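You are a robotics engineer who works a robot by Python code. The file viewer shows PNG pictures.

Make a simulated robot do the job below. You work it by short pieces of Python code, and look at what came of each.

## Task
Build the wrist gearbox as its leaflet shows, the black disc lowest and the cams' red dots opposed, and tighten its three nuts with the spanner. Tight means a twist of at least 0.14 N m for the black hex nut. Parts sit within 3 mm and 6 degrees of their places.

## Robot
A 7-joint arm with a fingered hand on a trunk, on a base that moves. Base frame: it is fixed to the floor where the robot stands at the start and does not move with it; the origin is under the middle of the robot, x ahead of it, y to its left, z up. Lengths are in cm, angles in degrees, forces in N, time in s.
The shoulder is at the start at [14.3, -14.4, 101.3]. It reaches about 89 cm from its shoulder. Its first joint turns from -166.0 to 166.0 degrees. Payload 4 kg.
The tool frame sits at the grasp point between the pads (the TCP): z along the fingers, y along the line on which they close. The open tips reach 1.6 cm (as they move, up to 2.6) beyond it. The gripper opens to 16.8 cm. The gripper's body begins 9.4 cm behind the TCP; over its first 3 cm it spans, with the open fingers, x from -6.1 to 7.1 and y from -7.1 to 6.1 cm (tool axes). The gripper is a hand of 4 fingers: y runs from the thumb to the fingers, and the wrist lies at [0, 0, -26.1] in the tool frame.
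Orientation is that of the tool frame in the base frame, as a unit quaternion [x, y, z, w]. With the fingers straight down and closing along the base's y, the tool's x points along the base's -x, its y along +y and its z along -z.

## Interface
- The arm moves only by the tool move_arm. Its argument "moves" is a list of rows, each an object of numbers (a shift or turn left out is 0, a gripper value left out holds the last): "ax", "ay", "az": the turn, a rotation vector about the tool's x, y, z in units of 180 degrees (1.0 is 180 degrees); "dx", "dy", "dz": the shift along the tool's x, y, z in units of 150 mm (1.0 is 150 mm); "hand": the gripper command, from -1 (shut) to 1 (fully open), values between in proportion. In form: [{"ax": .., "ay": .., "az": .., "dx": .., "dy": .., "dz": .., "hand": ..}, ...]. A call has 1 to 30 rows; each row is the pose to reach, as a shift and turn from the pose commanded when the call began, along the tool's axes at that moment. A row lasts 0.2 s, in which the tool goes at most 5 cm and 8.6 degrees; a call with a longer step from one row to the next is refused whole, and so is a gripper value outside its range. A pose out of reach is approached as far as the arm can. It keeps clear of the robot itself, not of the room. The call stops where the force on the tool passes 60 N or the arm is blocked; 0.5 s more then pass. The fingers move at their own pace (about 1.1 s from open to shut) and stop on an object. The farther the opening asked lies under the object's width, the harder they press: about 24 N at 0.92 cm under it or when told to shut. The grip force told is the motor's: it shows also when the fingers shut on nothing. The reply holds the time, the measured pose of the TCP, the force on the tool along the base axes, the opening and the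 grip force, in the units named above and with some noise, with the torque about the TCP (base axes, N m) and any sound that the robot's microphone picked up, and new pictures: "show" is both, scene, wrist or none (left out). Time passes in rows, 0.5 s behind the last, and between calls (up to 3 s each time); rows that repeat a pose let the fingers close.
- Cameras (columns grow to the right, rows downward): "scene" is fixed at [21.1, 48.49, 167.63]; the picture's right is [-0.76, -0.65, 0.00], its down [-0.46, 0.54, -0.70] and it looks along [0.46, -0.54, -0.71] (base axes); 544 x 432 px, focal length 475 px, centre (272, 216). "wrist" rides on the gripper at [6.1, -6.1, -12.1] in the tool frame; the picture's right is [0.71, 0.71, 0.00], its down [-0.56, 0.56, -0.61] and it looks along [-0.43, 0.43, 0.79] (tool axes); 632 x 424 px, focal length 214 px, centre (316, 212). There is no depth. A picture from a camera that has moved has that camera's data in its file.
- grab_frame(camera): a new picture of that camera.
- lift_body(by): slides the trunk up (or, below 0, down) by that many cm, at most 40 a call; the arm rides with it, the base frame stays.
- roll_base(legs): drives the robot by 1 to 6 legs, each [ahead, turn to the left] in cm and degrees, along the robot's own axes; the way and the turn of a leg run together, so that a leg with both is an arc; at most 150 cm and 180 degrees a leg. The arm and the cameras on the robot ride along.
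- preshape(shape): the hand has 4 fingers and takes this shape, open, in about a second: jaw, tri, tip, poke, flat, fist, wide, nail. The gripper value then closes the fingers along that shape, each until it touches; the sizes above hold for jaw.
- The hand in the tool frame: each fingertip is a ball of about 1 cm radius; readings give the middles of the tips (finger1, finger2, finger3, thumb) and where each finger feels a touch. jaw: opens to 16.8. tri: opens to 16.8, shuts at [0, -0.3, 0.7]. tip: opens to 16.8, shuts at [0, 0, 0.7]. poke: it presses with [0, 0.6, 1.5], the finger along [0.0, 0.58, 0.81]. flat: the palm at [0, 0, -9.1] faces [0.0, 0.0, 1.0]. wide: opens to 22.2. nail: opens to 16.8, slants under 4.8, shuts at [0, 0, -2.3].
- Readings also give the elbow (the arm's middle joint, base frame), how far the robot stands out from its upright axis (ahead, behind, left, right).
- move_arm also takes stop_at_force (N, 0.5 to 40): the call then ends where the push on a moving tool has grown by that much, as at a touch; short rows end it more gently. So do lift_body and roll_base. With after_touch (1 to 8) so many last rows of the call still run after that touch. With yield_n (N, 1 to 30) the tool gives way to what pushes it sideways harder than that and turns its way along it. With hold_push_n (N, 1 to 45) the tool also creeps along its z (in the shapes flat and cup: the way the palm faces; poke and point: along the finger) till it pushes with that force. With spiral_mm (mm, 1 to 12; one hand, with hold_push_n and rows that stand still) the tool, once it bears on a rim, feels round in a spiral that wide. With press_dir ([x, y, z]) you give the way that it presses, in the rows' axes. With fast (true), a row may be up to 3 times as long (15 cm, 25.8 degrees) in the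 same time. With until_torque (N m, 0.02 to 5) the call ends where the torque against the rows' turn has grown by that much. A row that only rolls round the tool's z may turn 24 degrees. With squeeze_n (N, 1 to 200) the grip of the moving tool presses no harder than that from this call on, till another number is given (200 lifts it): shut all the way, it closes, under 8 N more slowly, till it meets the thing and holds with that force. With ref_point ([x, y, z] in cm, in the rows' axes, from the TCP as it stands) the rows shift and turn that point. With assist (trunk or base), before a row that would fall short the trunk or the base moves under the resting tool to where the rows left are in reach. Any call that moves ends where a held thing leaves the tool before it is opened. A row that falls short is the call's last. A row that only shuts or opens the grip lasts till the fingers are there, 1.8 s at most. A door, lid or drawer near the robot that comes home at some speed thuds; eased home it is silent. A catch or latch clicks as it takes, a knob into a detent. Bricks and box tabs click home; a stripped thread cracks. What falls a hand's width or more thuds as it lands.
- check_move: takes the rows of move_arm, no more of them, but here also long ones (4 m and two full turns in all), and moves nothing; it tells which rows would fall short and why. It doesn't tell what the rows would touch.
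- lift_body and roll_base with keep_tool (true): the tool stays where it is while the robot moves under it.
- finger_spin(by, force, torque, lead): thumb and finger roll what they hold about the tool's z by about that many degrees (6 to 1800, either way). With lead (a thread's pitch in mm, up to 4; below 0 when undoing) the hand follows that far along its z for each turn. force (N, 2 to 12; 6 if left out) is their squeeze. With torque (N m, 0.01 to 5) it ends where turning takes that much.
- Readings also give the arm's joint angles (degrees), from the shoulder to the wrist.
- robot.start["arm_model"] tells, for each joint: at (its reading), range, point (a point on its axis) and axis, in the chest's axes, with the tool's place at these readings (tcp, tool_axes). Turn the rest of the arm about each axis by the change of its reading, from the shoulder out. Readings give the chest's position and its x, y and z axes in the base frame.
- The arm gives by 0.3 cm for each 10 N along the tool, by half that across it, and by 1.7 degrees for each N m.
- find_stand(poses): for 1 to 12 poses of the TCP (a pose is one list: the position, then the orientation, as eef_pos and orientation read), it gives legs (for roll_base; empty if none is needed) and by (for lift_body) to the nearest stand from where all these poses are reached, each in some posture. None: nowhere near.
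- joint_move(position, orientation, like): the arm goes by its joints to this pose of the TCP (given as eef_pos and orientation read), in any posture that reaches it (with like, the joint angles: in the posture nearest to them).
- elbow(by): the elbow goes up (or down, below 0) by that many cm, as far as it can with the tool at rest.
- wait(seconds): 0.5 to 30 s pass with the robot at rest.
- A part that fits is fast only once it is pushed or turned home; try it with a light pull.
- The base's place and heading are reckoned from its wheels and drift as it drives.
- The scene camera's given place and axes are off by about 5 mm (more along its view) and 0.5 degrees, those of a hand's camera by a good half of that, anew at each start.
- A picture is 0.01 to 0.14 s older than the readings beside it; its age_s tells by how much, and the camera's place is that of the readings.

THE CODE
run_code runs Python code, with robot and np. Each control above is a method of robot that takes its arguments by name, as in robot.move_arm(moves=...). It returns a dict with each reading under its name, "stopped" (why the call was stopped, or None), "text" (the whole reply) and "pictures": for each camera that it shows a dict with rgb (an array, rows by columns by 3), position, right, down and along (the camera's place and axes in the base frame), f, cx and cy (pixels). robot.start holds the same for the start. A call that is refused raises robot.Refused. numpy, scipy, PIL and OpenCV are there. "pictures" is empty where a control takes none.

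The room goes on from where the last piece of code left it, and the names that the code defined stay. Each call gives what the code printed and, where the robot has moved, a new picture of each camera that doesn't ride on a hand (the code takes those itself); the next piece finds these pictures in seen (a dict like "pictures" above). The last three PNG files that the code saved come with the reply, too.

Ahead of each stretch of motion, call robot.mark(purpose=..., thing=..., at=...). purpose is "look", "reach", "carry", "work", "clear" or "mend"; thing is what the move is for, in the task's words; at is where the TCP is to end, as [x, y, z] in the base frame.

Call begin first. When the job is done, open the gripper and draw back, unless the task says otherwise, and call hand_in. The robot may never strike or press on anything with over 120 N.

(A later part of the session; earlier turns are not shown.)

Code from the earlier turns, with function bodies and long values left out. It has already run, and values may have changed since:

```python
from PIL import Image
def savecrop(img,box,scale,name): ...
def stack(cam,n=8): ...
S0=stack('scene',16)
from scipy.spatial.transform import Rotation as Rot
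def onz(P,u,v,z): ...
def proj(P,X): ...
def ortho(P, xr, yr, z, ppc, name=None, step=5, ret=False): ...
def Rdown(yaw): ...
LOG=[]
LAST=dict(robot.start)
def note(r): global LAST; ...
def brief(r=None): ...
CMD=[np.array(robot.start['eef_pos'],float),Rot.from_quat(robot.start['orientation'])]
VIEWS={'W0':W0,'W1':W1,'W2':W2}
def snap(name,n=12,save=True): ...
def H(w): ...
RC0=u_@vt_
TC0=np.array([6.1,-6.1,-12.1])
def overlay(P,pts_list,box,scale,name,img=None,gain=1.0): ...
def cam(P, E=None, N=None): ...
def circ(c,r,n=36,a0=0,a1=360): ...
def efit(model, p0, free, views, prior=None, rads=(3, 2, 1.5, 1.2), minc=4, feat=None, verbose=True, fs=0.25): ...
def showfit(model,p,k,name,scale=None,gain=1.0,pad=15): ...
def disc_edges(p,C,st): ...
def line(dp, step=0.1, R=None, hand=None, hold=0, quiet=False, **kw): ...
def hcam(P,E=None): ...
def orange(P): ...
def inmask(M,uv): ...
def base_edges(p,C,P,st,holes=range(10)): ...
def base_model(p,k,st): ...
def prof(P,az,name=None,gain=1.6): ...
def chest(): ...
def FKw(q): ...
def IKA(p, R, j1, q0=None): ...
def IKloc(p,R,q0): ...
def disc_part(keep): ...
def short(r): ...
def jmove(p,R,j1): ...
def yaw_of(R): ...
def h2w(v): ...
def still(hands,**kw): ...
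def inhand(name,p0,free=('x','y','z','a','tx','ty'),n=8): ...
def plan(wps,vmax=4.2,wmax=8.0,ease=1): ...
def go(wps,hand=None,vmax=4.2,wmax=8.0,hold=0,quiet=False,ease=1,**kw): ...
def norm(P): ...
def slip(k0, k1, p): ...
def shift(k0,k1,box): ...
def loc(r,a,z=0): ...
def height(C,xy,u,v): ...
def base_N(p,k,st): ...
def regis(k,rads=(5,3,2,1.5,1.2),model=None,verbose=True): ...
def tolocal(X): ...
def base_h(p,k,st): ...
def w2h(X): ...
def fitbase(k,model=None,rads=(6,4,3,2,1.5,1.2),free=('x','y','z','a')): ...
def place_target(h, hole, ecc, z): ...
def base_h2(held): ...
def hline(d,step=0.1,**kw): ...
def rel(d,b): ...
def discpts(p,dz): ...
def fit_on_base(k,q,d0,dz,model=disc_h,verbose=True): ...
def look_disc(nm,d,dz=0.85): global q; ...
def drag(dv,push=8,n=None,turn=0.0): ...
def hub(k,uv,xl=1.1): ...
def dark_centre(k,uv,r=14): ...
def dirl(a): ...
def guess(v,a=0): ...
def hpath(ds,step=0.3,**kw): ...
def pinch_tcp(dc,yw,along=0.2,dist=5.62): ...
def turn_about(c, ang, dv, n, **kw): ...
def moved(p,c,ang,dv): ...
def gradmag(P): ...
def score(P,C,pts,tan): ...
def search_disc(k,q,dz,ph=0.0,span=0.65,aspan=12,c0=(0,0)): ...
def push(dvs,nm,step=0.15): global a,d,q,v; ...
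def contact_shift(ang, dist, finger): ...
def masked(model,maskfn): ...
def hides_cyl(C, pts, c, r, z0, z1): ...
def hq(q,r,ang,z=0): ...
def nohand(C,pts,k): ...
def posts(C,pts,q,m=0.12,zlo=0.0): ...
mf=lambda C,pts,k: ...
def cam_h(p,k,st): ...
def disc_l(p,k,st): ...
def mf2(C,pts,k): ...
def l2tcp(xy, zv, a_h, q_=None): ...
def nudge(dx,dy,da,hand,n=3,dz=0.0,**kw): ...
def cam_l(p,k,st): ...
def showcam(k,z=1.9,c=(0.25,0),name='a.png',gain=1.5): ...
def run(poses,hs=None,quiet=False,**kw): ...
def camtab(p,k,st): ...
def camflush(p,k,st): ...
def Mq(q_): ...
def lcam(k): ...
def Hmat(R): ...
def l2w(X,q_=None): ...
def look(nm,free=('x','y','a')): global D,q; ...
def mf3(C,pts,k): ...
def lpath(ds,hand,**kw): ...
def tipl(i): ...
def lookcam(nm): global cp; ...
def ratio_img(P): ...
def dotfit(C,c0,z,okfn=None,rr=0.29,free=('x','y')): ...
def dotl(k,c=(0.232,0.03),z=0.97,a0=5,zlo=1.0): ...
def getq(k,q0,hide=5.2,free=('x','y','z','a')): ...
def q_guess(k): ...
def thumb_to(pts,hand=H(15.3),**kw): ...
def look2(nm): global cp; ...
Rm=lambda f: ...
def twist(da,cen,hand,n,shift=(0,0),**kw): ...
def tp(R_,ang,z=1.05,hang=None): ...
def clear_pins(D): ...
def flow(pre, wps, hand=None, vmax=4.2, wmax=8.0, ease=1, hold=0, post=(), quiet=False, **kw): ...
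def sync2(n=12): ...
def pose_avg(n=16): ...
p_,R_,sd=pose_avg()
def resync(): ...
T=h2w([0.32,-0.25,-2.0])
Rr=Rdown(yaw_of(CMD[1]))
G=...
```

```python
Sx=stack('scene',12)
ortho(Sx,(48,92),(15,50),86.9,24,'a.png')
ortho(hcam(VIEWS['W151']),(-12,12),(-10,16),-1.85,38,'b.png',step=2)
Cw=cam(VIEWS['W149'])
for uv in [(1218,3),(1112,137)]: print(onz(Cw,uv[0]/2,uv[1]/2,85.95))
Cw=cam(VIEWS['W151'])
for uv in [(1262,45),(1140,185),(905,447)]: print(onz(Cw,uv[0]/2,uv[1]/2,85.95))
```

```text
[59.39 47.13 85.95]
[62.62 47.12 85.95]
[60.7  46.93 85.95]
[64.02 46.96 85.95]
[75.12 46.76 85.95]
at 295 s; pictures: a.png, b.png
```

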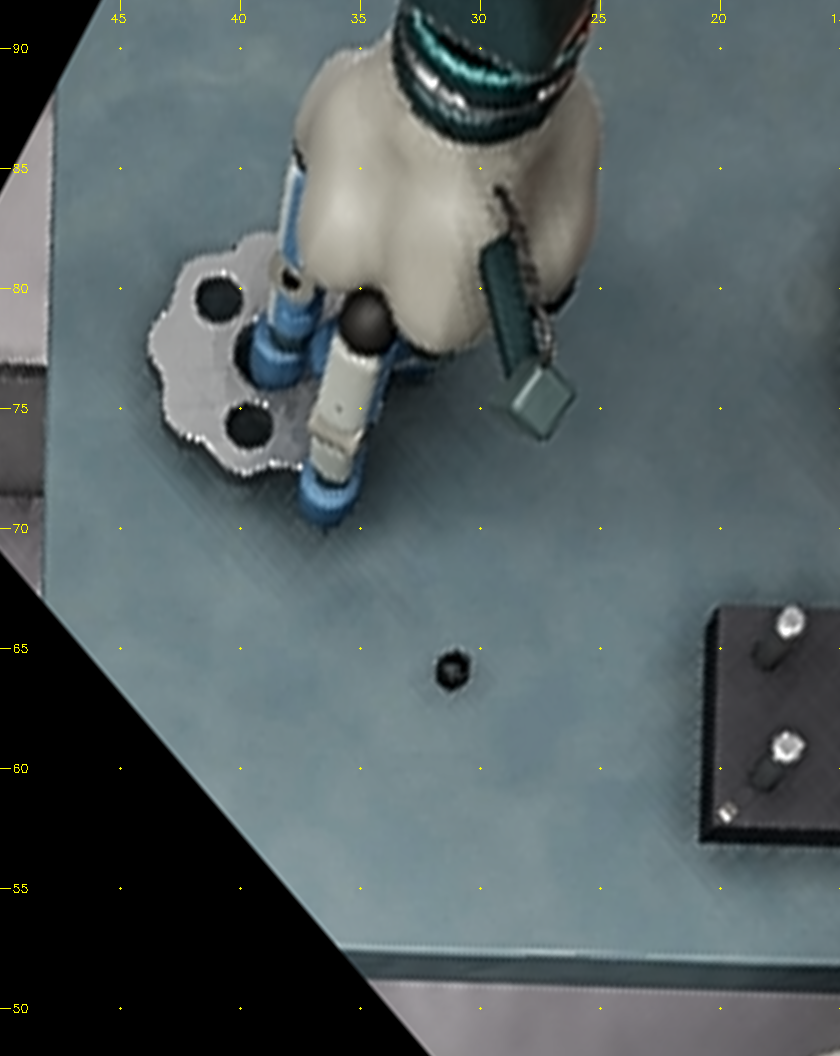

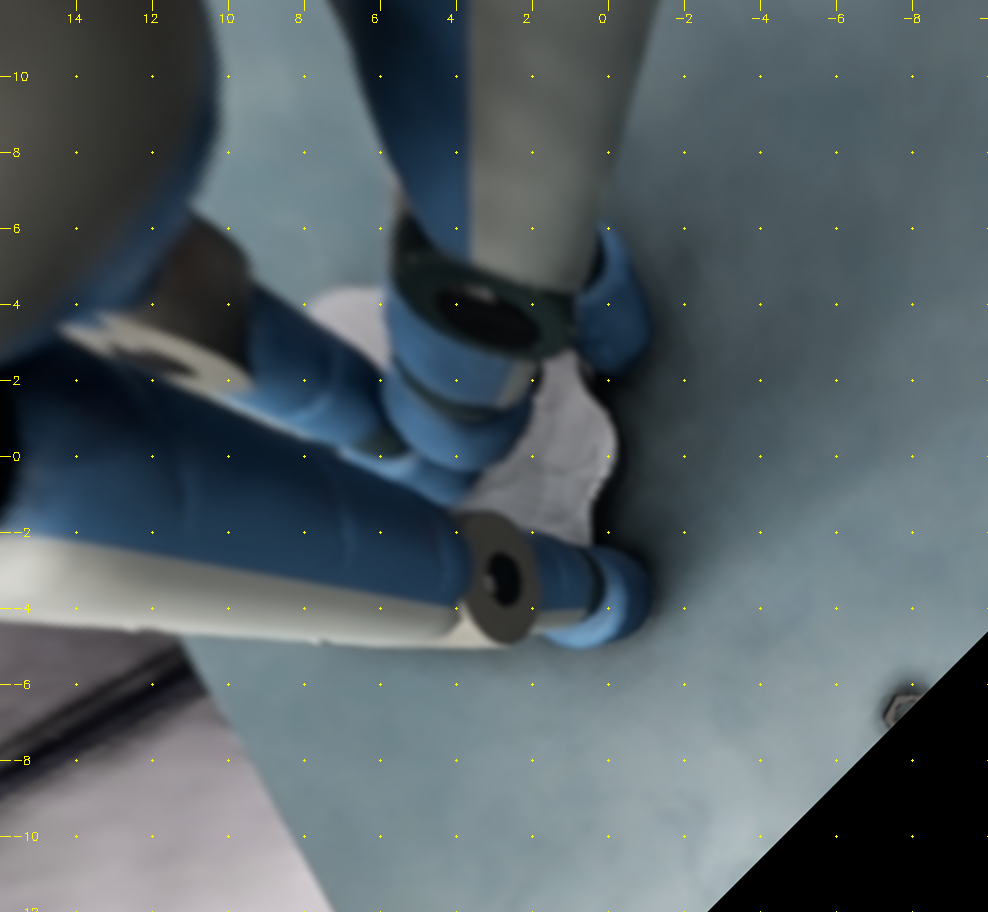

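```python
def ringm(p,k,st):
    C=CAMS[k] if k in CAMS else cam(VIEWS[k]); c=np.array([p['x'],p['y'],p['z']])
    o=circ(c,p['Ro'],72); i_=circ(c,p['Ri'],72); b=circ(c-[0,0,p['h']],p['Ro'],72)
    pts=np.vstack([o[0],i_[0],b[0]]); tan=np.vstack([o[1],i_[1],b[1]])
    if st is None:
        v=C['position']-b[0]; st=np.concatenate([np.ones(144,bool),(b[2]*v).sum(1)>0])
        st&=((pts-C['position'])@C['along'])>1
        if k in VIEWS: st&=nohand(C,pts,k)
    return C,pts,tan,st,st
CAMS={}
RG=dict(x=78.8,y=5.0,z=89.15,Ro=8.26,Ri=6.1,h=3.2)
RG=efit(ringm,RG,['x','y'],['W149','W80','W82'],minc=5,rads=(8,5,3,2))
RG=efit(ringm,RG,['x','y','z','Ri','h'],['W149','W80','W82'],minc=5,rads=(3,2))
a1=overlay(cam(VIEWS['W149']),[proj(cam(VIEWS['W149']),ringm(RG,'W149',None)[1])],(0,50,160,300),4,None)
a2=overlay(cam(VIEWS['W80']),[proj(cam(VIEWS['W80']),ringm(RG,'W80',None)[1])],(0,50,160,300),4,None)
Image.fromarray(np.hstack([a1,a2])).save('a.png')
```

```text
x=78.390(0.006) y=5.734(0.007) | n [17, 61, 41] rms 0.46
x=78.694(0.009) y=4.937(0.021) z=88.697(0.012) Ri=6.080(0.006) h=3.415(0.015) | n [32, 63, 49] rms 0.32
at 295 s; pictures: a.png
```

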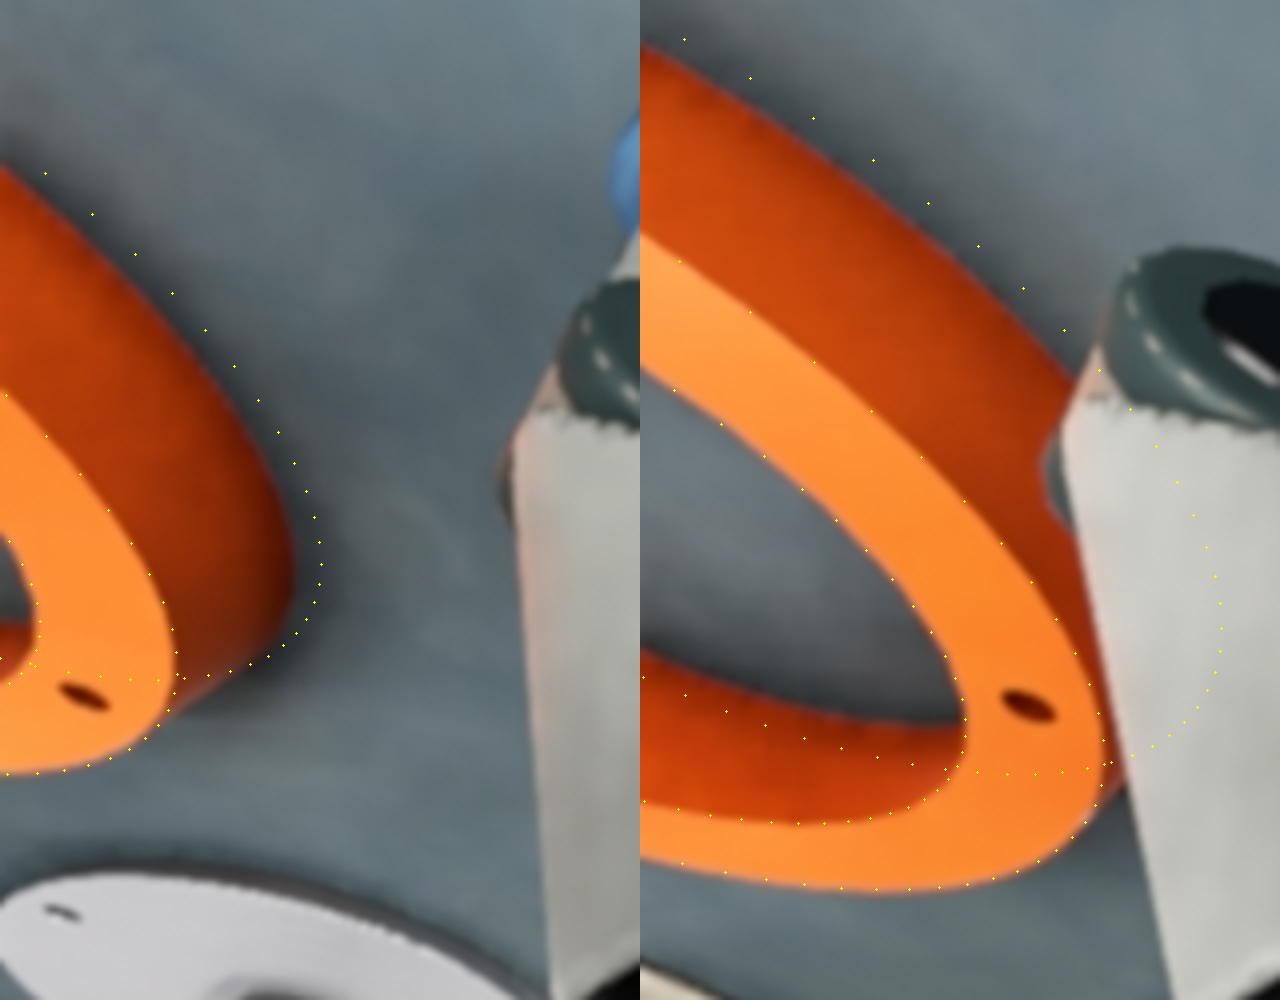

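```python
p0,R0=CMD[0].copy(),CMD[1]
T=np.array([75.2,17.2,p0[2]+0.42])
robot.mark(purpose='mend',thing='grey disc',at=[float(x) for x in T])
r=flow([(p0+[0,-0.1,0.42],R0)],[(T,R0)],vmax=2.4,ease=2)
print(r['fingertips'])
snap('W152',n=8)
```

```text
t 298.0 pos [75.17, 16.96, 88.82] yaw -30.5 tilt 0.3 F [0.2, 1.7, 0.5] T [0.07, -0.09, 0.1] w 0.01 ff 0.0 stop None q [40.1, -86.7, 24.1, 107.3, 0.0, 48.4, -12.8]
    touch: [[2.67, 0.54, 1.88], [0.02, 3.45, 1.78], [-2.4, 0.64, 1.82], -]
    joints allow a turn about the tool's z of: [180.0, -160.0]
    stops so far: 1, the hardest at 87 N
[[2.88, 0.0, 1.79], [0.0, 3.95, 1.93], [-2.42, 0.01, 1.72], [-0.02, 2.55, -0.64]]
W152 cam in tool [  6.17  -5.95 -11.95] by cmd [  6.06  -6.25 -11.81] tips [[2.88, 0.0, 1.79], [0.0, 3.95, 1.93], [-2.42, 0.01, 1.72], [-0.02, 2.55, -0.64]]
at 298 s; pictures: scene, wrist.png
```

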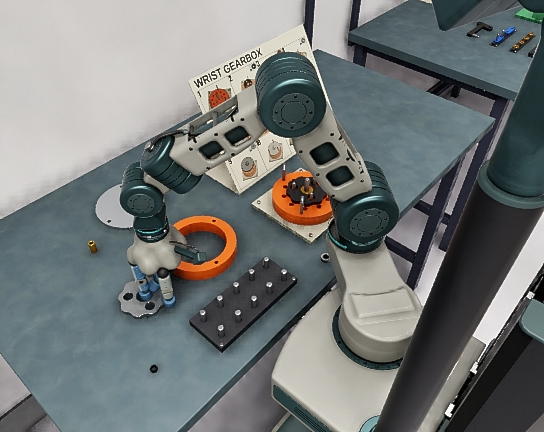

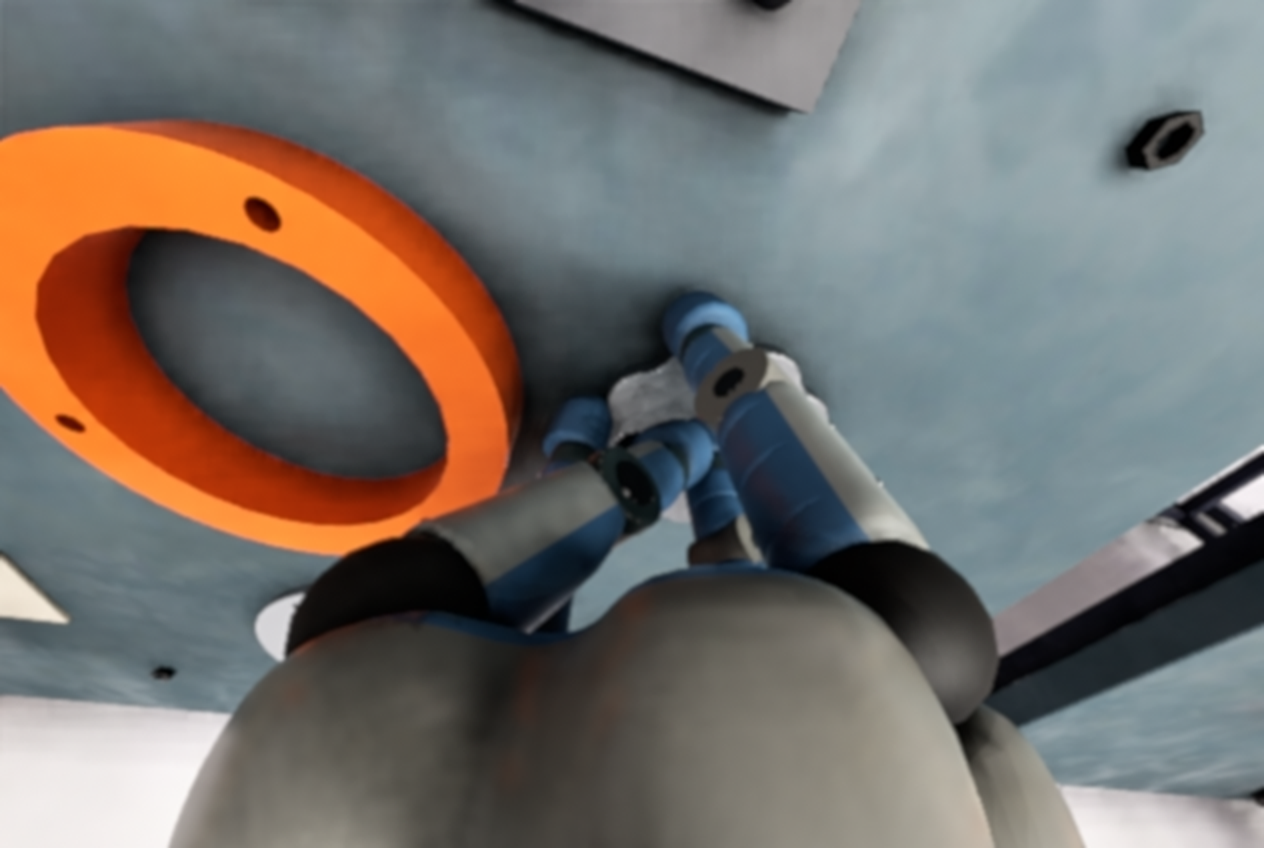

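```python
robot.mark(purpose='mend',thing='grey disc',at=[75.2,17.0,89.5])
r=line([0,0,0.6],step=0.3,hold=3); print(r['fingertips']); print(r['text'][-400:])
snap('W153',n=8)
```

```text
t 299.5 pos [75.27, 17.02, 89.22] yaw -30.7 tilt 0.2 F [-0.8, 0.3, -3.2] T [-0.11, 0.06, -0.03] w 0.01 ff 0.1 stop None q [39.7, -86.2, 23.7, 106.7, 0.0, 49.8, -12.8]
    mean force: [-0.35, -0.16, -3.65]
    touch: [[2.52, 0.56, 1.8], [0.15, 3.24, 1.78], [-2.31, 0.76, 1.75], -]
    joints allow a turn about the tool's z of: [180.0, -160.0]
    stops so far: 1, the hardest at 87 N
[[2.77, 0.01, 1.62], [0.0, 3.95, 1.93], [-2.69, -0.05, 1.65], [-0.02, 2.55, -0.64]]
, 23.7, 106.7, 0.0, 49.8, -12.8]
elbow: [58.76, -0.38, 131.36]
joints allow a turn about the tool's z of: [180.0, -160.0]
trunk travel left (down, up): [-56.8, 2.2]
robot x, y, heading: [30.35, 0.07, 0.2]
stands out: [50.5, 25.5, 26.7, 26.7]
chest position: [30.4, 0.04, 108.65]
chest axes: [[1.0, 0.0028, -0.0002], [-0.0028, 1.0, -0.0001], [0.0002, 0.0001, 1.0]]
stops so far: 1, the hardest at 87 N
W153 cam in tool [  6.11  -6.06 -12.  ] by cmd [  5.95  -6.14 -11.71] tips [[2.77, 0.01, 1.62], [0.0, 3.95, 1.93], [-2.69, -0.05, 1.65], [-0.02, 2.55, -0.64]]
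at 299 s; pictures: scene, wrist.png
```

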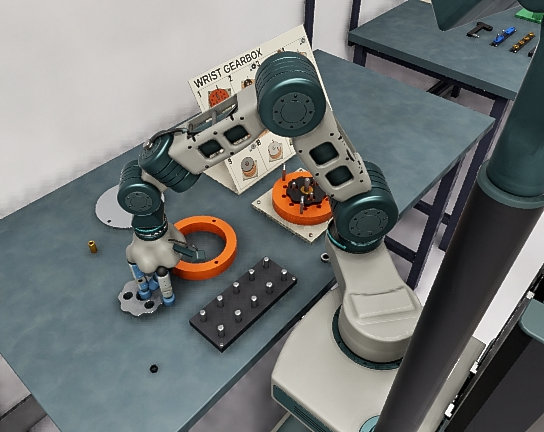

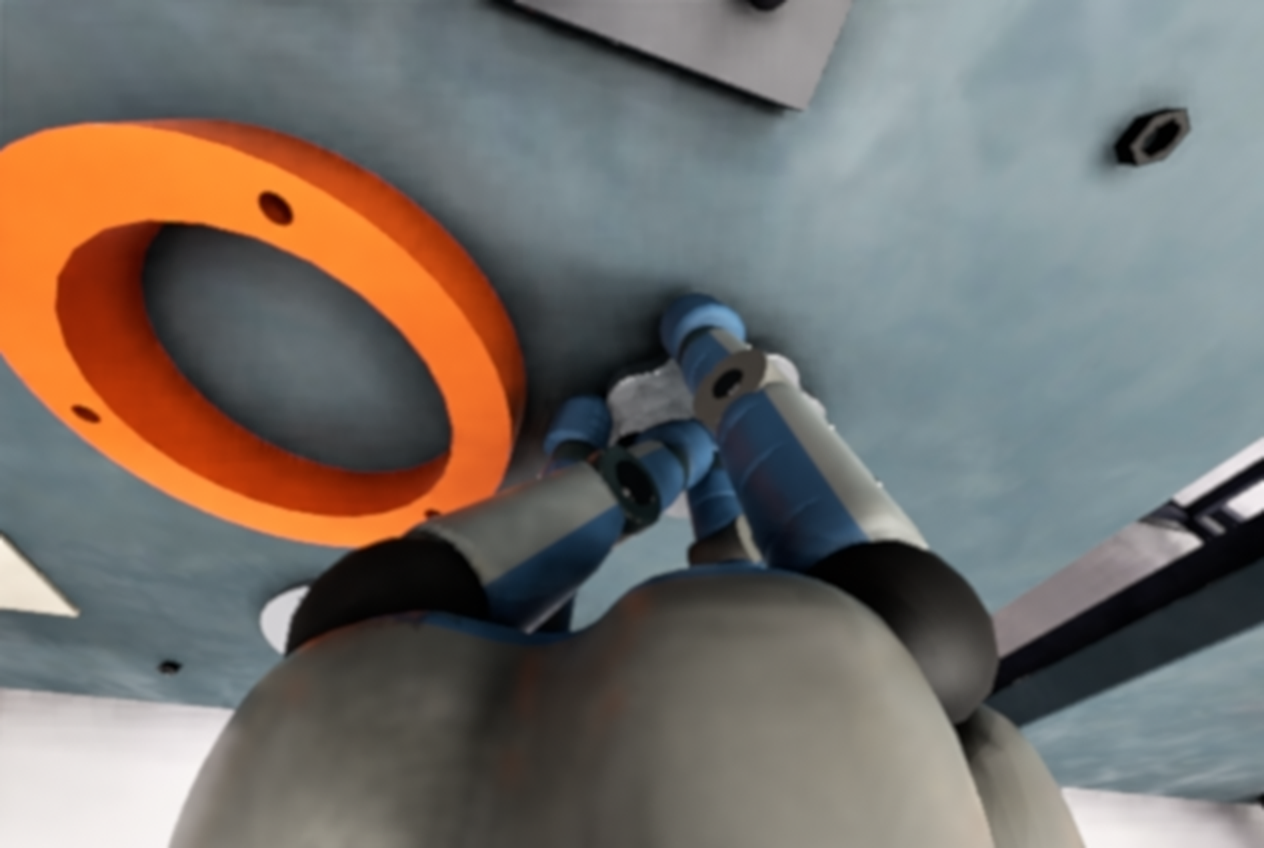

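```python
robot.mark(purpose='carry',thing='grey disc',at=[75.2,17.0,90.4])
r=line([0,0,1.0],step=0.5,hold=2); print(r['fingertips'])
snap('W154',n=8)
Sx=stack('scene',12)
a1=ortho(Sx,(66,88),(8,32),88.2,36,None)
Image.fromarray(a1).save('a.png')
```

```text
t 300.8 pos [75.34, 17.01, 90.3] yaw -30.6 tilt 0.0 F [0.4, 0.3, -0.9] T [0.0, 0.02, 0.02] w 0.01 ff 0.1 stop None q [39.6, -86.0, 22.2, 106.4, 0.0, 51.4, -12.9]
    mean force: [-0.49, -0.11, 0.06]
    joints allow a turn about the tool's z of: [180.0, -160.0]
    stops so far: 1, the hardest at 87 N
[[2.27, 0.01, 1.65], [-0.06, 3.78, 1.86], [-2.41, 0.07, 1.7], [-0.05, 2.45, -0.46]]
W154 cam in tool [  6.25  -6.05 -11.97] by cmd [  6.03  -6.14 -11.74] tips [[2.27, 0.01, 1.65], [-0.06, 3.78, 1.86], [-2.41, 0.07, 1.7], [-0.05, 2.45, -0.46]]
at 301 s; pictures: scene, wrist.png, a.png
```

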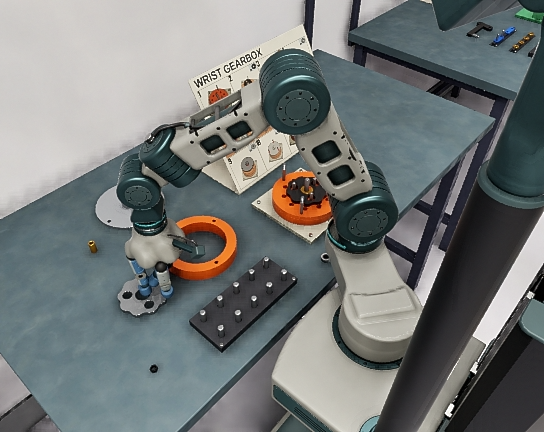

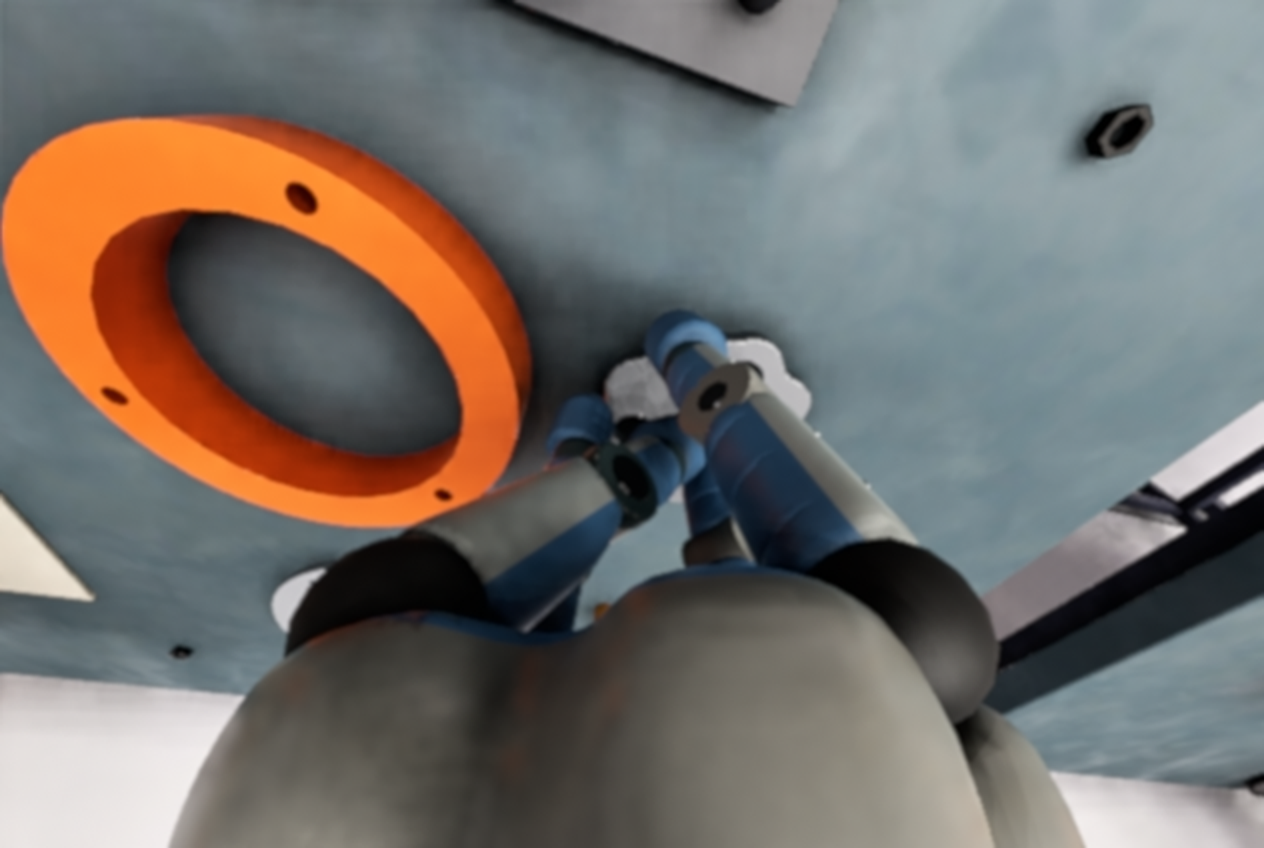

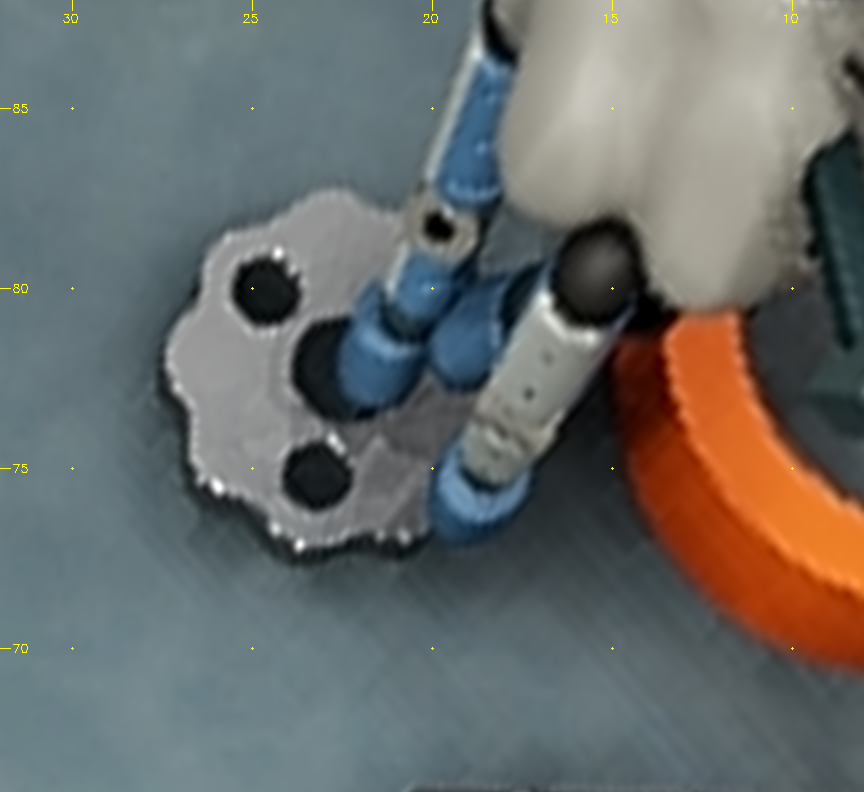

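```python
Ch=hcam(VIEWS['W154']); zt=85.95+0.97-90.3
def disc_s(p,k,st):
    C=CAMS[k]; return (C,)+disc_edges(p,C,st)
CAMS['S1']=Sx; CAMS['S0']=S0
G0=efit(disc_s,dict(G,x=74.6,y=34.2,z=86.92,a=-77.7,tx=0,ty=0),['x','y','a'],['S0'],minc=5,rads=(4,3,2))
G1=efit(disc_s,dict(G,x=78.3,y=21.7,z=86.92,a=46,tx=0,ty=0),['x','y','a'],['S1'],minc=5,rads=(4,3,2,1.5))
showfit(disc_s,G1,'S1','a.png')
print('disc at',np.array([G1['x']-G0['x']+74.0,G1['y']-G0['y']+33.45]),'a',G1['a']-G0['a']-77.8)
```

```text
x=74.515(0.009) y=34.348(0.008) a=-78.263(0.196) | n [216] rms 0.36
x=78.669(0.010) y=22.054(0.009) a=45.248(0.232) | n [209] rms 0.32
disc at [78.15 21.16] a 45.711155065167745
at 301 s; pictures: a.png
```

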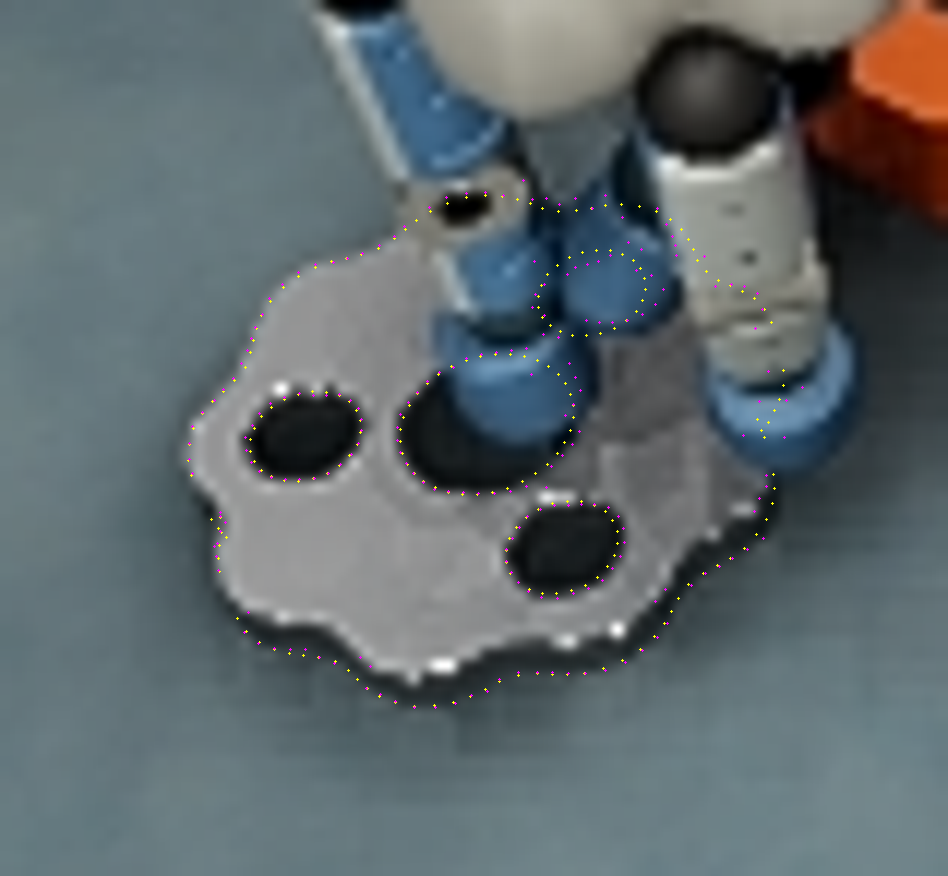

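```python
for i,l in enumerate(LOG):
    if 'eef_pos' in l and l['t']<150:
        ex=[x for x in l['text'].split('\n') if not x.startswith(('t:','eef_pos','orientation','ft_','grip_width','finger_force','shape','joint','elbow','trunk','robot x','stands','chest','fingertips','stops so','touch'))]
        print(i,l['t'],l['eef_pos'],'Fz',l['ft_force'][2],'w',l['grip_width'],'ff',l['finger_force'],l['shape'],(' | '.join(ex))[:150])
```

```text
0 1.9 [45.89, -52.17, 106.05] Fz 0.0 w 16.81 ff 0.1 jaw 
1 3.8 [63.87, -51.99, 105.9] Fz -0.1 w 16.81 ff 0.1 jaw 
2 6.9 [63.89, -51.97, 105.89] Fz -0.5 w 16.81 ff 0.1 jaw 
3 8.6 [64.85, -57.18, 92.01] Fz -0.7 w 12.23 ff 0.0 jaw 
4 9.7 [64.86, -57.4, 87.69] Fz 0.3 w 12.24 ff 0.1 jaw 
5 11.1 [64.8, -57.36, 87.69] Fz 0.1 w 12.27 ff 0.1 jaw stopped in row 5: the force on the tool changed by as much as was asked; the commanded pose now lies on the row's line, as far along as the tool got
6 12.3 [64.8, -57.34, 87.74] Fz 0.8 w 9.43 ff 9.8 jaw mean force: [-0.74, -0.37, 1.35]
7 13.3 [65.0, -57.43, 90.06] Fz -4.1 w 9.43 ff 10.4 jaw 
8 16.0 [72.47, -22.38, 100.44] Fz 0.2 w 9.01 ff 10.0 jaw 
9 18.3 [73.5, -36.11, 97.54] Fz 0.5 w 11.85 ff 0.0 jaw 
10 19.9 [73.52, -36.08, 97.56] Fz 0.0 w 0.01 ff 0.0 poke 
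11 21.0 [73.72, -35.86, 89.5] Fz 0.4 w 0.01 ff 0.1 poke 
12 22.3 [73.89, -36.0, 87.74] Fz 3.0 w 0.01 ff 0.1 poke 
13 25.6 [67.61, -37.66, 87.87] Fz 3.5 w 0.01 ff 0.1 poke out of reach, approached as far as the arm can: row 9 (row 9: the arm would meet the robot's body; short by 0.7 cm and 0.0 degrees)
14 26.7 [67.81, -37.6, 94.64] Fz 0.4 w 0.01 ff 0.2 poke 
15 29.8 [68.08, -37.72, 93.97] Fz 0.3 w 0.01 ff 0.0 poke 
16 30.7 [68.07, -37.44, 88.88] Fz 0.7 w 0.01 ff 0.0 poke 
17 31.7 [68.19, -37.47, 87.89] Fz -0.5 w 0.01 ff 0.1 poke 
18 35.7 [59.78, -39.22, 87.88] Fz -0.1 w 0.01 ff 0.0 poke 
19 37.0 [60.37, -39.23, 92.46] Fz -1.0 w 0.01 ff 0.0 poke 
20 37.9 [60.38, -39.21, 92.44] Fz 0.2 w 16.62 ff 0.1 jaw 
21 39.2 [60.26, -39.29, 91.0] Fz 0.6 w 10.82 ff 0.1 jaw 
22 40.1 [60.48, -39.47, 87.87] Fz 0.0 w 11.0 ff 0.1 jaw 
23 40.9 [60.36, -39.62, 87.64] Fz 7.5 w 10.97 ff 0.0 jaw mean force: [-0.24, 0.15, 5.3]
24 42.0 [60.37, -39.65, 87.67] Fz 9.2 w 9.63 ff 3.9 jaw mean force: [-0.04, 0.2, 8.37]
25 42.6 [60.35, -39.65, 87.67] Fz 5.1 w 9.39 ff 6.6 jaw mean force: [0.02, -0.77, 6.93]
26 43.4 [60.3, -39.36, 88.21] Fz -3.9 w 9.4 ff 7.2 jaw 
27 44.2 [60.33, -39.38, 88.18] Fz -4.6 w 9.4 ff 6.8 jaw mean force: [0.11, 0.13, -4.46]
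28 45.4 [60.24, -39.49, 88.52] Fz 2.8 w 7.95 ff 19.9 jaw mean force: [-0.05, 0.07, -2.98]
29 46.6 [60.26, -39.43, 88.26] Fz -0.6 w 10.98 ff 0.1 jaw mean force: [-0.21, 0.49, 1.57]
30 47.2 [60.41, -39.7, 87.63] Fz -1.3 w 10.9 ff 0.1 jaw 
31 49.3 [60.38, -39.69, 87.6] Fz 5.3 w 9.48 ff 6.4 jaw mean force: [0.03, -0.02, 5.74]
32 50.6 [60.34, -39.68, 89.09] Fz -4.6 w 9.47 ff 5.6 jaw 
33 53.3 [60.65, -39.43, 92.43] Fz -4.0 w 9.44 ff 6.2 jaw 
34 54.7 [60.79, -38.86, 94.78] Fz -0.1 w 6.66 ff 0.0 jaw stopped in row 5: the held thing left the tool; the commanded pose is now the measured one
35 59.2 [60.86, -39.03, 93.06] Fz -0.9 w 0.01 ff 0.0 jaw 
36 60.3 [60.8, -39.34, 90.87] Fz 0.2 w 10.93 ff 0.0 jaw mean force: [-0.06, 0.25, -0.24]
37 61.1 [60.95, -39.04, 87.88] Fz 0.2 w 10.97 ff 0.1 jaw 
38 63.0 [61.02, -39.15, 87.67] Fz 6.6 w 9.66 ff 6.4 jaw mean force: [-0.47, -0.34, 5.26]
39 64.9 [55.18, -28.73, 89.13] Fz -0.2 w 6.75 ff 0.1 jaw stopped in row 8: the held thing left the tool; the commanded pose is now the measured one
40 67.5 [54.87, -31.68, 90.36] Fz 0.2 w 11.03 ff 0.0 jaw 
41 68.3 [54.76, -31.5, 87.86] Fz 0.1 w 11.03 ff 0.2 jaw 
42 71.2 [54.81, -31.62, 87.73] Fz 2.4 w 9.49 ff 6.7 jaw mean force: [0.4, -0.22, 2.98]
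43 72.8 [54.78, -25.11, 88.09] Fz -0.8 w 9.48 ff 6.2 jaw 
44 73.9 [54.75, -25.07, 87.89] Fz 0.4 w 10.39 ff 0.1 jaw 
45 74.6 [54.76, -25.12, 87.59] Fz 6.6 w 10.43 ff 0.1 jaw 
46 75.8 [54.77, -25.1, 87.6] Fz 3.9 w 9.77 ff 9.7 jaw mean force: [-0.47, -0.09, 4.1]
47 77.2 [54.96, -24.98, 90.18] Fz -4.9 w 9.45 ff 9.8 jaw 
48 80.1 [69.93, -22.97, 96.76] Fz -4.9 w 9.45 ff 10.2 jaw 
49 81.8 [69.68, -22.92, 92.1] Fz -4.6 w 9.45 ff 10.0 jaw 
50 82.7 [69.83, -22.83, 91.74] Fz -4.4 w 9.44 ff 10.0 jaw 
51 83.8 [69.78, -22.93, 91.73] Fz -3.2 w 9.45 ff 10.4 jaw stopped in row 3: the force on the tool changed by as much as was asked; the commanded pose now lies on the row's line, as far along as the tool got
52 84.9 [69.78, -22.94, 91.73] Fz 1.1 w 10.28 ff 0.1 jaw mean force: [0.17, -0.26, -0.26]
53 86.5 [69.73, -22.84, 91.76] Fz 2.1 w 9.14 ff 4.5 jaw mean force: [0.17, 0.73, 2.9]
54 87.4 [69.71, -22.96, 92.07] Fz 13.0 w 8.43 ff 4.6 jaw 
55 89.1 [69.74, -23.0, 91.88] Fz -0.6 w 10.35 ff 0.1 jaw mean force: [0.06, 0.59, 4.65]
56 89.9 [69.66, -22.92, 91.7] Fz 12.1 w 10.3 ff 0.0 jaw 
57 91.2 [69.44, -22.94, 91.67] Fz 12.6 w 10.18 ff 0.0 jaw 
58 92.3 [69.38, -22.9, 91.76] Fz -0.1 w 10.87 ff 5.7 jaw 
59 93.6 [69.42, -23.02, 91.93] Fz 0.8 w 10.75 ff 0.1 jaw stopped in row 5: the held thing left the tool; the commanded pose is now the measured one
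60 94.4 [69.92, -23.14, 92.01] Fz 1.0 w 10.76 ff 0.1 jaw 
61 95.3 [70.18, -23.12, 91.89] Fz -0.4 w 10.76 ff 0.0 jaw 
62 97.4 [70.22, -23.22, 91.77] Fz 4.8 w 9.48 ff 5.1 jaw mean force: [0.14, -0.38, 4.23]
63 98.6 [70.12, -23.12, 92.11] Fz 5.8 w 7.87 ff 4.8 jaw stopped in row 4: the force on the tool passed its limit at 87 N (the readings are from after the stop); the commanded pose is now the measured one
64 99.7 [70.16, -23.07, 92.14] Fz 5.2 w 8.39 ff 0.1 jaw mean force: [0.46, 0.34, 5.83]
65 101.0 [70.01, -23.0, 92.34] Fz 8.4 w 8.17 ff 0.9 jaw 
66 102.3 [69.42, -22.96, 92.38] Fz 10.2 w 7.88 ff 1.2 jaw 
67 103.4 [69.89, -22.98, 96.57] Fz -0.7 w 8.23 ff 0.0 jaw 
68 104.6 [68.58, -20.94, 96.73] Fz -0.8 w 16.75 ff 0.1 jaw 
69 105.8 [68.71, -20.98, 91.63] Fz 0.1 w 16.71 ff 0.1 jaw 
70 107.1 [68.05, -20.62, 91.83] Fz -0.9 w 16.71 ff 0.1 jaw 
71 108.2 [67.72, -20.24, 91.59] Fz -0.3 w 16.71 ff 0.1 jaw 
72 109.2 [67.57, -20.13, 91.87] Fz 0.1 w 16.72 ff 0.0 jaw 
73 110.3 [67.26, -19.8, 91.92] Fz 0.8 w 16.71 ff 0.0 jaw 
74 112.4 [66.55, -20.85, 91.67] Fz 0.6 w 16.72 ff 0.1 jaw 
75 113.5 [66.55, -20.55, 91.6] Fz 0.2 w 16.71 ff 0.0 jaw 
76 115.2 [75.49, -21.8, 97.47] Fz -0.5 w 16.72 ff 0.0 jaw 
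77 116.3 [75.57, -21.8, 93.31] Fz -1.0 w 16.26 ff 5.3 jaw 
78 117.2 [75.5, -21.92, 91.95] Fz 0.1 w 15.16 ff 0.0 jaw 
79 118.9 [75.64, -21.88, 92.09] Fz 4.7 w 12.47 ff 1.5 jaw mean force: [0.46, 0.23, 3.0]
80 119.8 [75.36, -22.04, 91.88] Fz 0.4 w 14.95 ff 0.0 jaw 
81 121.3 [75.55, -22.05, 91.44] Fz 8.5 w 15.21 ff 0.0 jaw mean force: [0.42, -0.41, 4.28]
82 122.6 [75.59, -22.32, 91.63] Fz 5.1 w 12.38 ff 2.4 jaw mean force: [0.52, -1.29, 6.29]
83 124.5 [76.0, -23.16, 91.75] Fz 12.6 w 12.1 ff 1.0 jaw 
84 125.5 [75.46, -23.28, 91.95] Fz 0.4 w 15.34 ff 0.1 jaw mean force: [0.03, 0.18, 0.16]
85 127.0 [70.42, -22.54, 97.33] Fz 0.0 w 15.37 ff 0.0 jaw 
86 128.0 [69.42, -22.48, 97.33] Fz 0.7 w 11.36 ff 2.5 jaw mean force: [-0.17, -0.02, 0.07]
87 129.2 [69.6, -22.45, 93.14] Fz -0.2 w 10.97 ff 0.2 jaw 
88 130.2 [69.35, -22.69, 91.78] Fz -0.2 w 10.98 ff 0.1 jaw 
89 132.5 [69.36, -22.67, 91.62] Fz 6.9 w 8.84 ff 5.9 jaw mean force: [-0.17, -0.47, 5.59]
90 134.1 [69.35, -22.67, 91.61] Fz 0.0 w 10.54 ff 0.1 jaw mean force: [0.23, -0.1, 0.43]
91 135.9 [71.86, -24.07, 97.19] Fz -0.2 w 10.54 ff 0.0 jaw 
92 136.7 [71.76, -24.2, 97.1] Fz 1.0 w 15.25 ff 0.0 jaw 
93 137.9 [71.67, -24.02, 92.03] Fz -0.5 w 15.29 ff 0.0 jaw 
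94 140.0 [72.75, -24.44, 91.65] Fz -0.2 w 15.34 ff 0.0 jaw 
95 141.1 [73.11, -24.84, 91.69] Fz 0.4 w 15.29 ff 0.0 jaw 
96 143.7 [70.57, -27.7, 91.6] Fz 1.5 w 15.28 ff 0.0 jaw 
97 145.0 [70.41, -28.06, 91.54] Fz 0.1 w 15.39 ff 0.1 jaw 
98 146.1 [70.78, -27.86, 98.17] Fz 0.2 w 15.35 ff 0.0 jaw 
99 149.6 [86.94, 26.0, 99.58] Fz 0.5 w 16.79 ff 0.1 jaw
at 301 s; pictures: none, as the robot has not moved
```

```python
resync()
T=np.array([78.15,21.16,91.0])
robot.mark(purpose='reach',thing='grey disc',at=[78.15,21.16,87.65])
r=flow([],[(T,Rdown(-27.3))],vmax=3)
r=note(robot.preshape(shape='jaw')); brief()
G=inhand('W155',dict(G,x=0,y=0,z=-4.05,a=-47,tx=0,ty=0),free=('x','y','z','a'),n=12); savecrop(VIEWS['W155']['rgb'],(0,0,632,424),2,'wrist.png')
def ringh(p,k,st):
    CAMS['_h']=hcam(VIEWS[k]); C,pts,tan,ok,st2=ringm(p,'_h',st)
    if st is None:
        ok=ok&nohand(C,pts,k); ok[144:]=False
    return C,pts,tan,ok,ok
c=w2h([78.7,4.95,88.7])
RH=efit(ringh,dict(RG,x=c[0],y=c[1],z=c[2],h=2.75),['x','y','z'],['W155'],minc=5,rads=(5,3,2))
print('ring',h2w([RH['x'],RH['y'],RH['z']]),'disc',h2w([G['x'],G['y'],G['z']]))
```

```text
t 301.9 pos [77.95, 21.06, 91.08] yaw -27.4 tilt 0.3 F [0.5, -0.2, 1.6] T [0.03, 0.0, 0.0] w 16.03 ff 0.1 stop None q [32.8, -79.9, 27.2, 97.1, -0.2, 56.0, -15.1]
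    joints allow a turn about the tool's z of: [190.0, -150.0]
    stops so far: 1, the hardest at 87 N
t 302.8 pos [77.94, 21.04, 91.07] yaw -27.4 tilt 0.3 F [-0.5, -0.7, 0.3] T [-0.02, 0.0, 0.0] w 16.78 ff 0.0 stop None q [32.9, -80.0, 27.1, 97.2, -0.2, 55.8, -15.1]
    stops so far: 1, the hardest at 87 N
x=0.185(0.005) y=0.030(0.005) z=-4.065(0.011) a=-46.813(0.081) | n [211] rms 0.22
x=8.008(0.009) y=-14.118(0.011) z=-2.108(0.010) | n [54] rms 0.22
ring [78.79  4.94 88.89] disc [78.33 21.1  86.94]
at 303 s; pictures: scene, wrist.png
```

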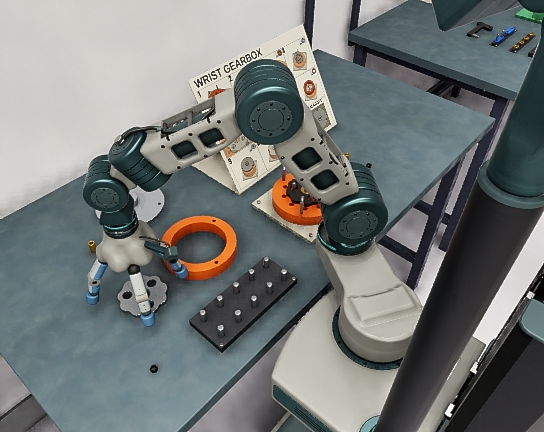

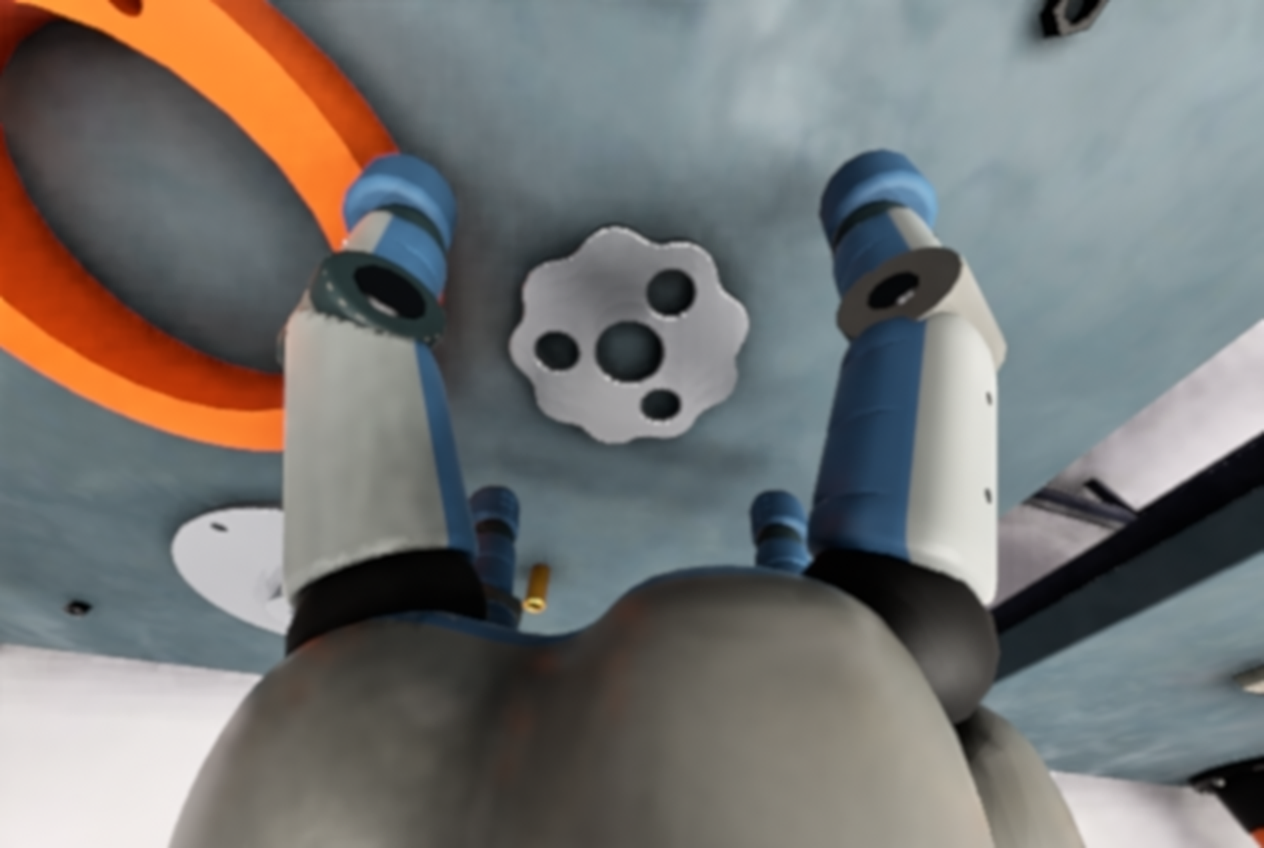

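```python
p0,R0=CMD[0].copy(),Rdown(-27.15)
T=h2w([0.17,0.03,-3.24])
poses=[(p0+[0,0,-0.1],R0),(p0+(T-p0)*0.25,R0),(p0+(T-p0)*0.7,R0),(T,R0)]
r=run(poses,[H(11)]*4,squeeze_n=200)
RINGC=np.array([78.79,4.94,88.89])
G=inhand('W156',dict(G,x=0,y=0,z=-0.83),free=('x','y','z','a'))
if abs(G['x'])<0.2 and abs(G['y'])<0.2 and not r['stopped']:
    r=still([H(8.4)]*8,hold_push_n=6,squeeze_n=6); print(r['fingertips'])
    G=inhand('W157',G); savecrop(VIEWS['W157']['rgb'],(0,0,632,424),2,'wrist.png')
```

```text
t 304.1 pos [78.3, 21.14, 87.92] yaw -27.4 tilt 0.3 F [-0.3, 0.7, -1.2] T [0.03, -0.02, 0.0] w 11.02 ff 0.1 stop None q [33.9, -80.8, 31.2, 97.2, -0.2, 51.8, -15.2]
    joints allow a turn about the tool's z of: [190.0, -150.0]
    stops so far: 1, the hardest at 87 N
   tips [[6.48, -0.04, 0.66], [0.04, 6.54, 0.66], [-6.48, 0.03, 0.65], [0.06, -6.39, 0.7]]
x=-0.065(0.005) y=-0.138(0.004) z=-0.884(0.008) a=-46.805(0.074) | n [205] rms 0.23
t 306.6 pos [78.38, 21.19, 87.69] yaw -27.2 tilt 0.0 F [-0.8, -0.4, 4.6] T [-0.04, -0.01, -0.11] w 9.5 ff 6.6 stop None q [33.8, -80.9, 31.2, 97.4, 0.0, 51.3, -15.6]
    mean force: [-0.42, -0.75, 5.97]
    touch: [[4.98, -0.3, 0.87], [-0.25, 4.64, 0.76], [-5.28, -0.1, 0.99], [0.03, -5.25, 0.7]]
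    joints allow a turn about the tool's z of: [190.0, -150.0]
    stops so far: 1, the hardest at 87 N
[[5.43, 0.02, 0.65], [-0.02, 5.21, 0.7], [-5.67, 0.07, 0.73], [0.05, -5.95, 0.55]]
x=-0.040(0.006) y=-0.136(0.005) z=-0.789(0.011) a=-46.994(0.087) tx=-0.056(0.123) ty=-0.348(0.130) | n [194] rms 0.24
at 307 s; pictures: scene, wrist.png
```

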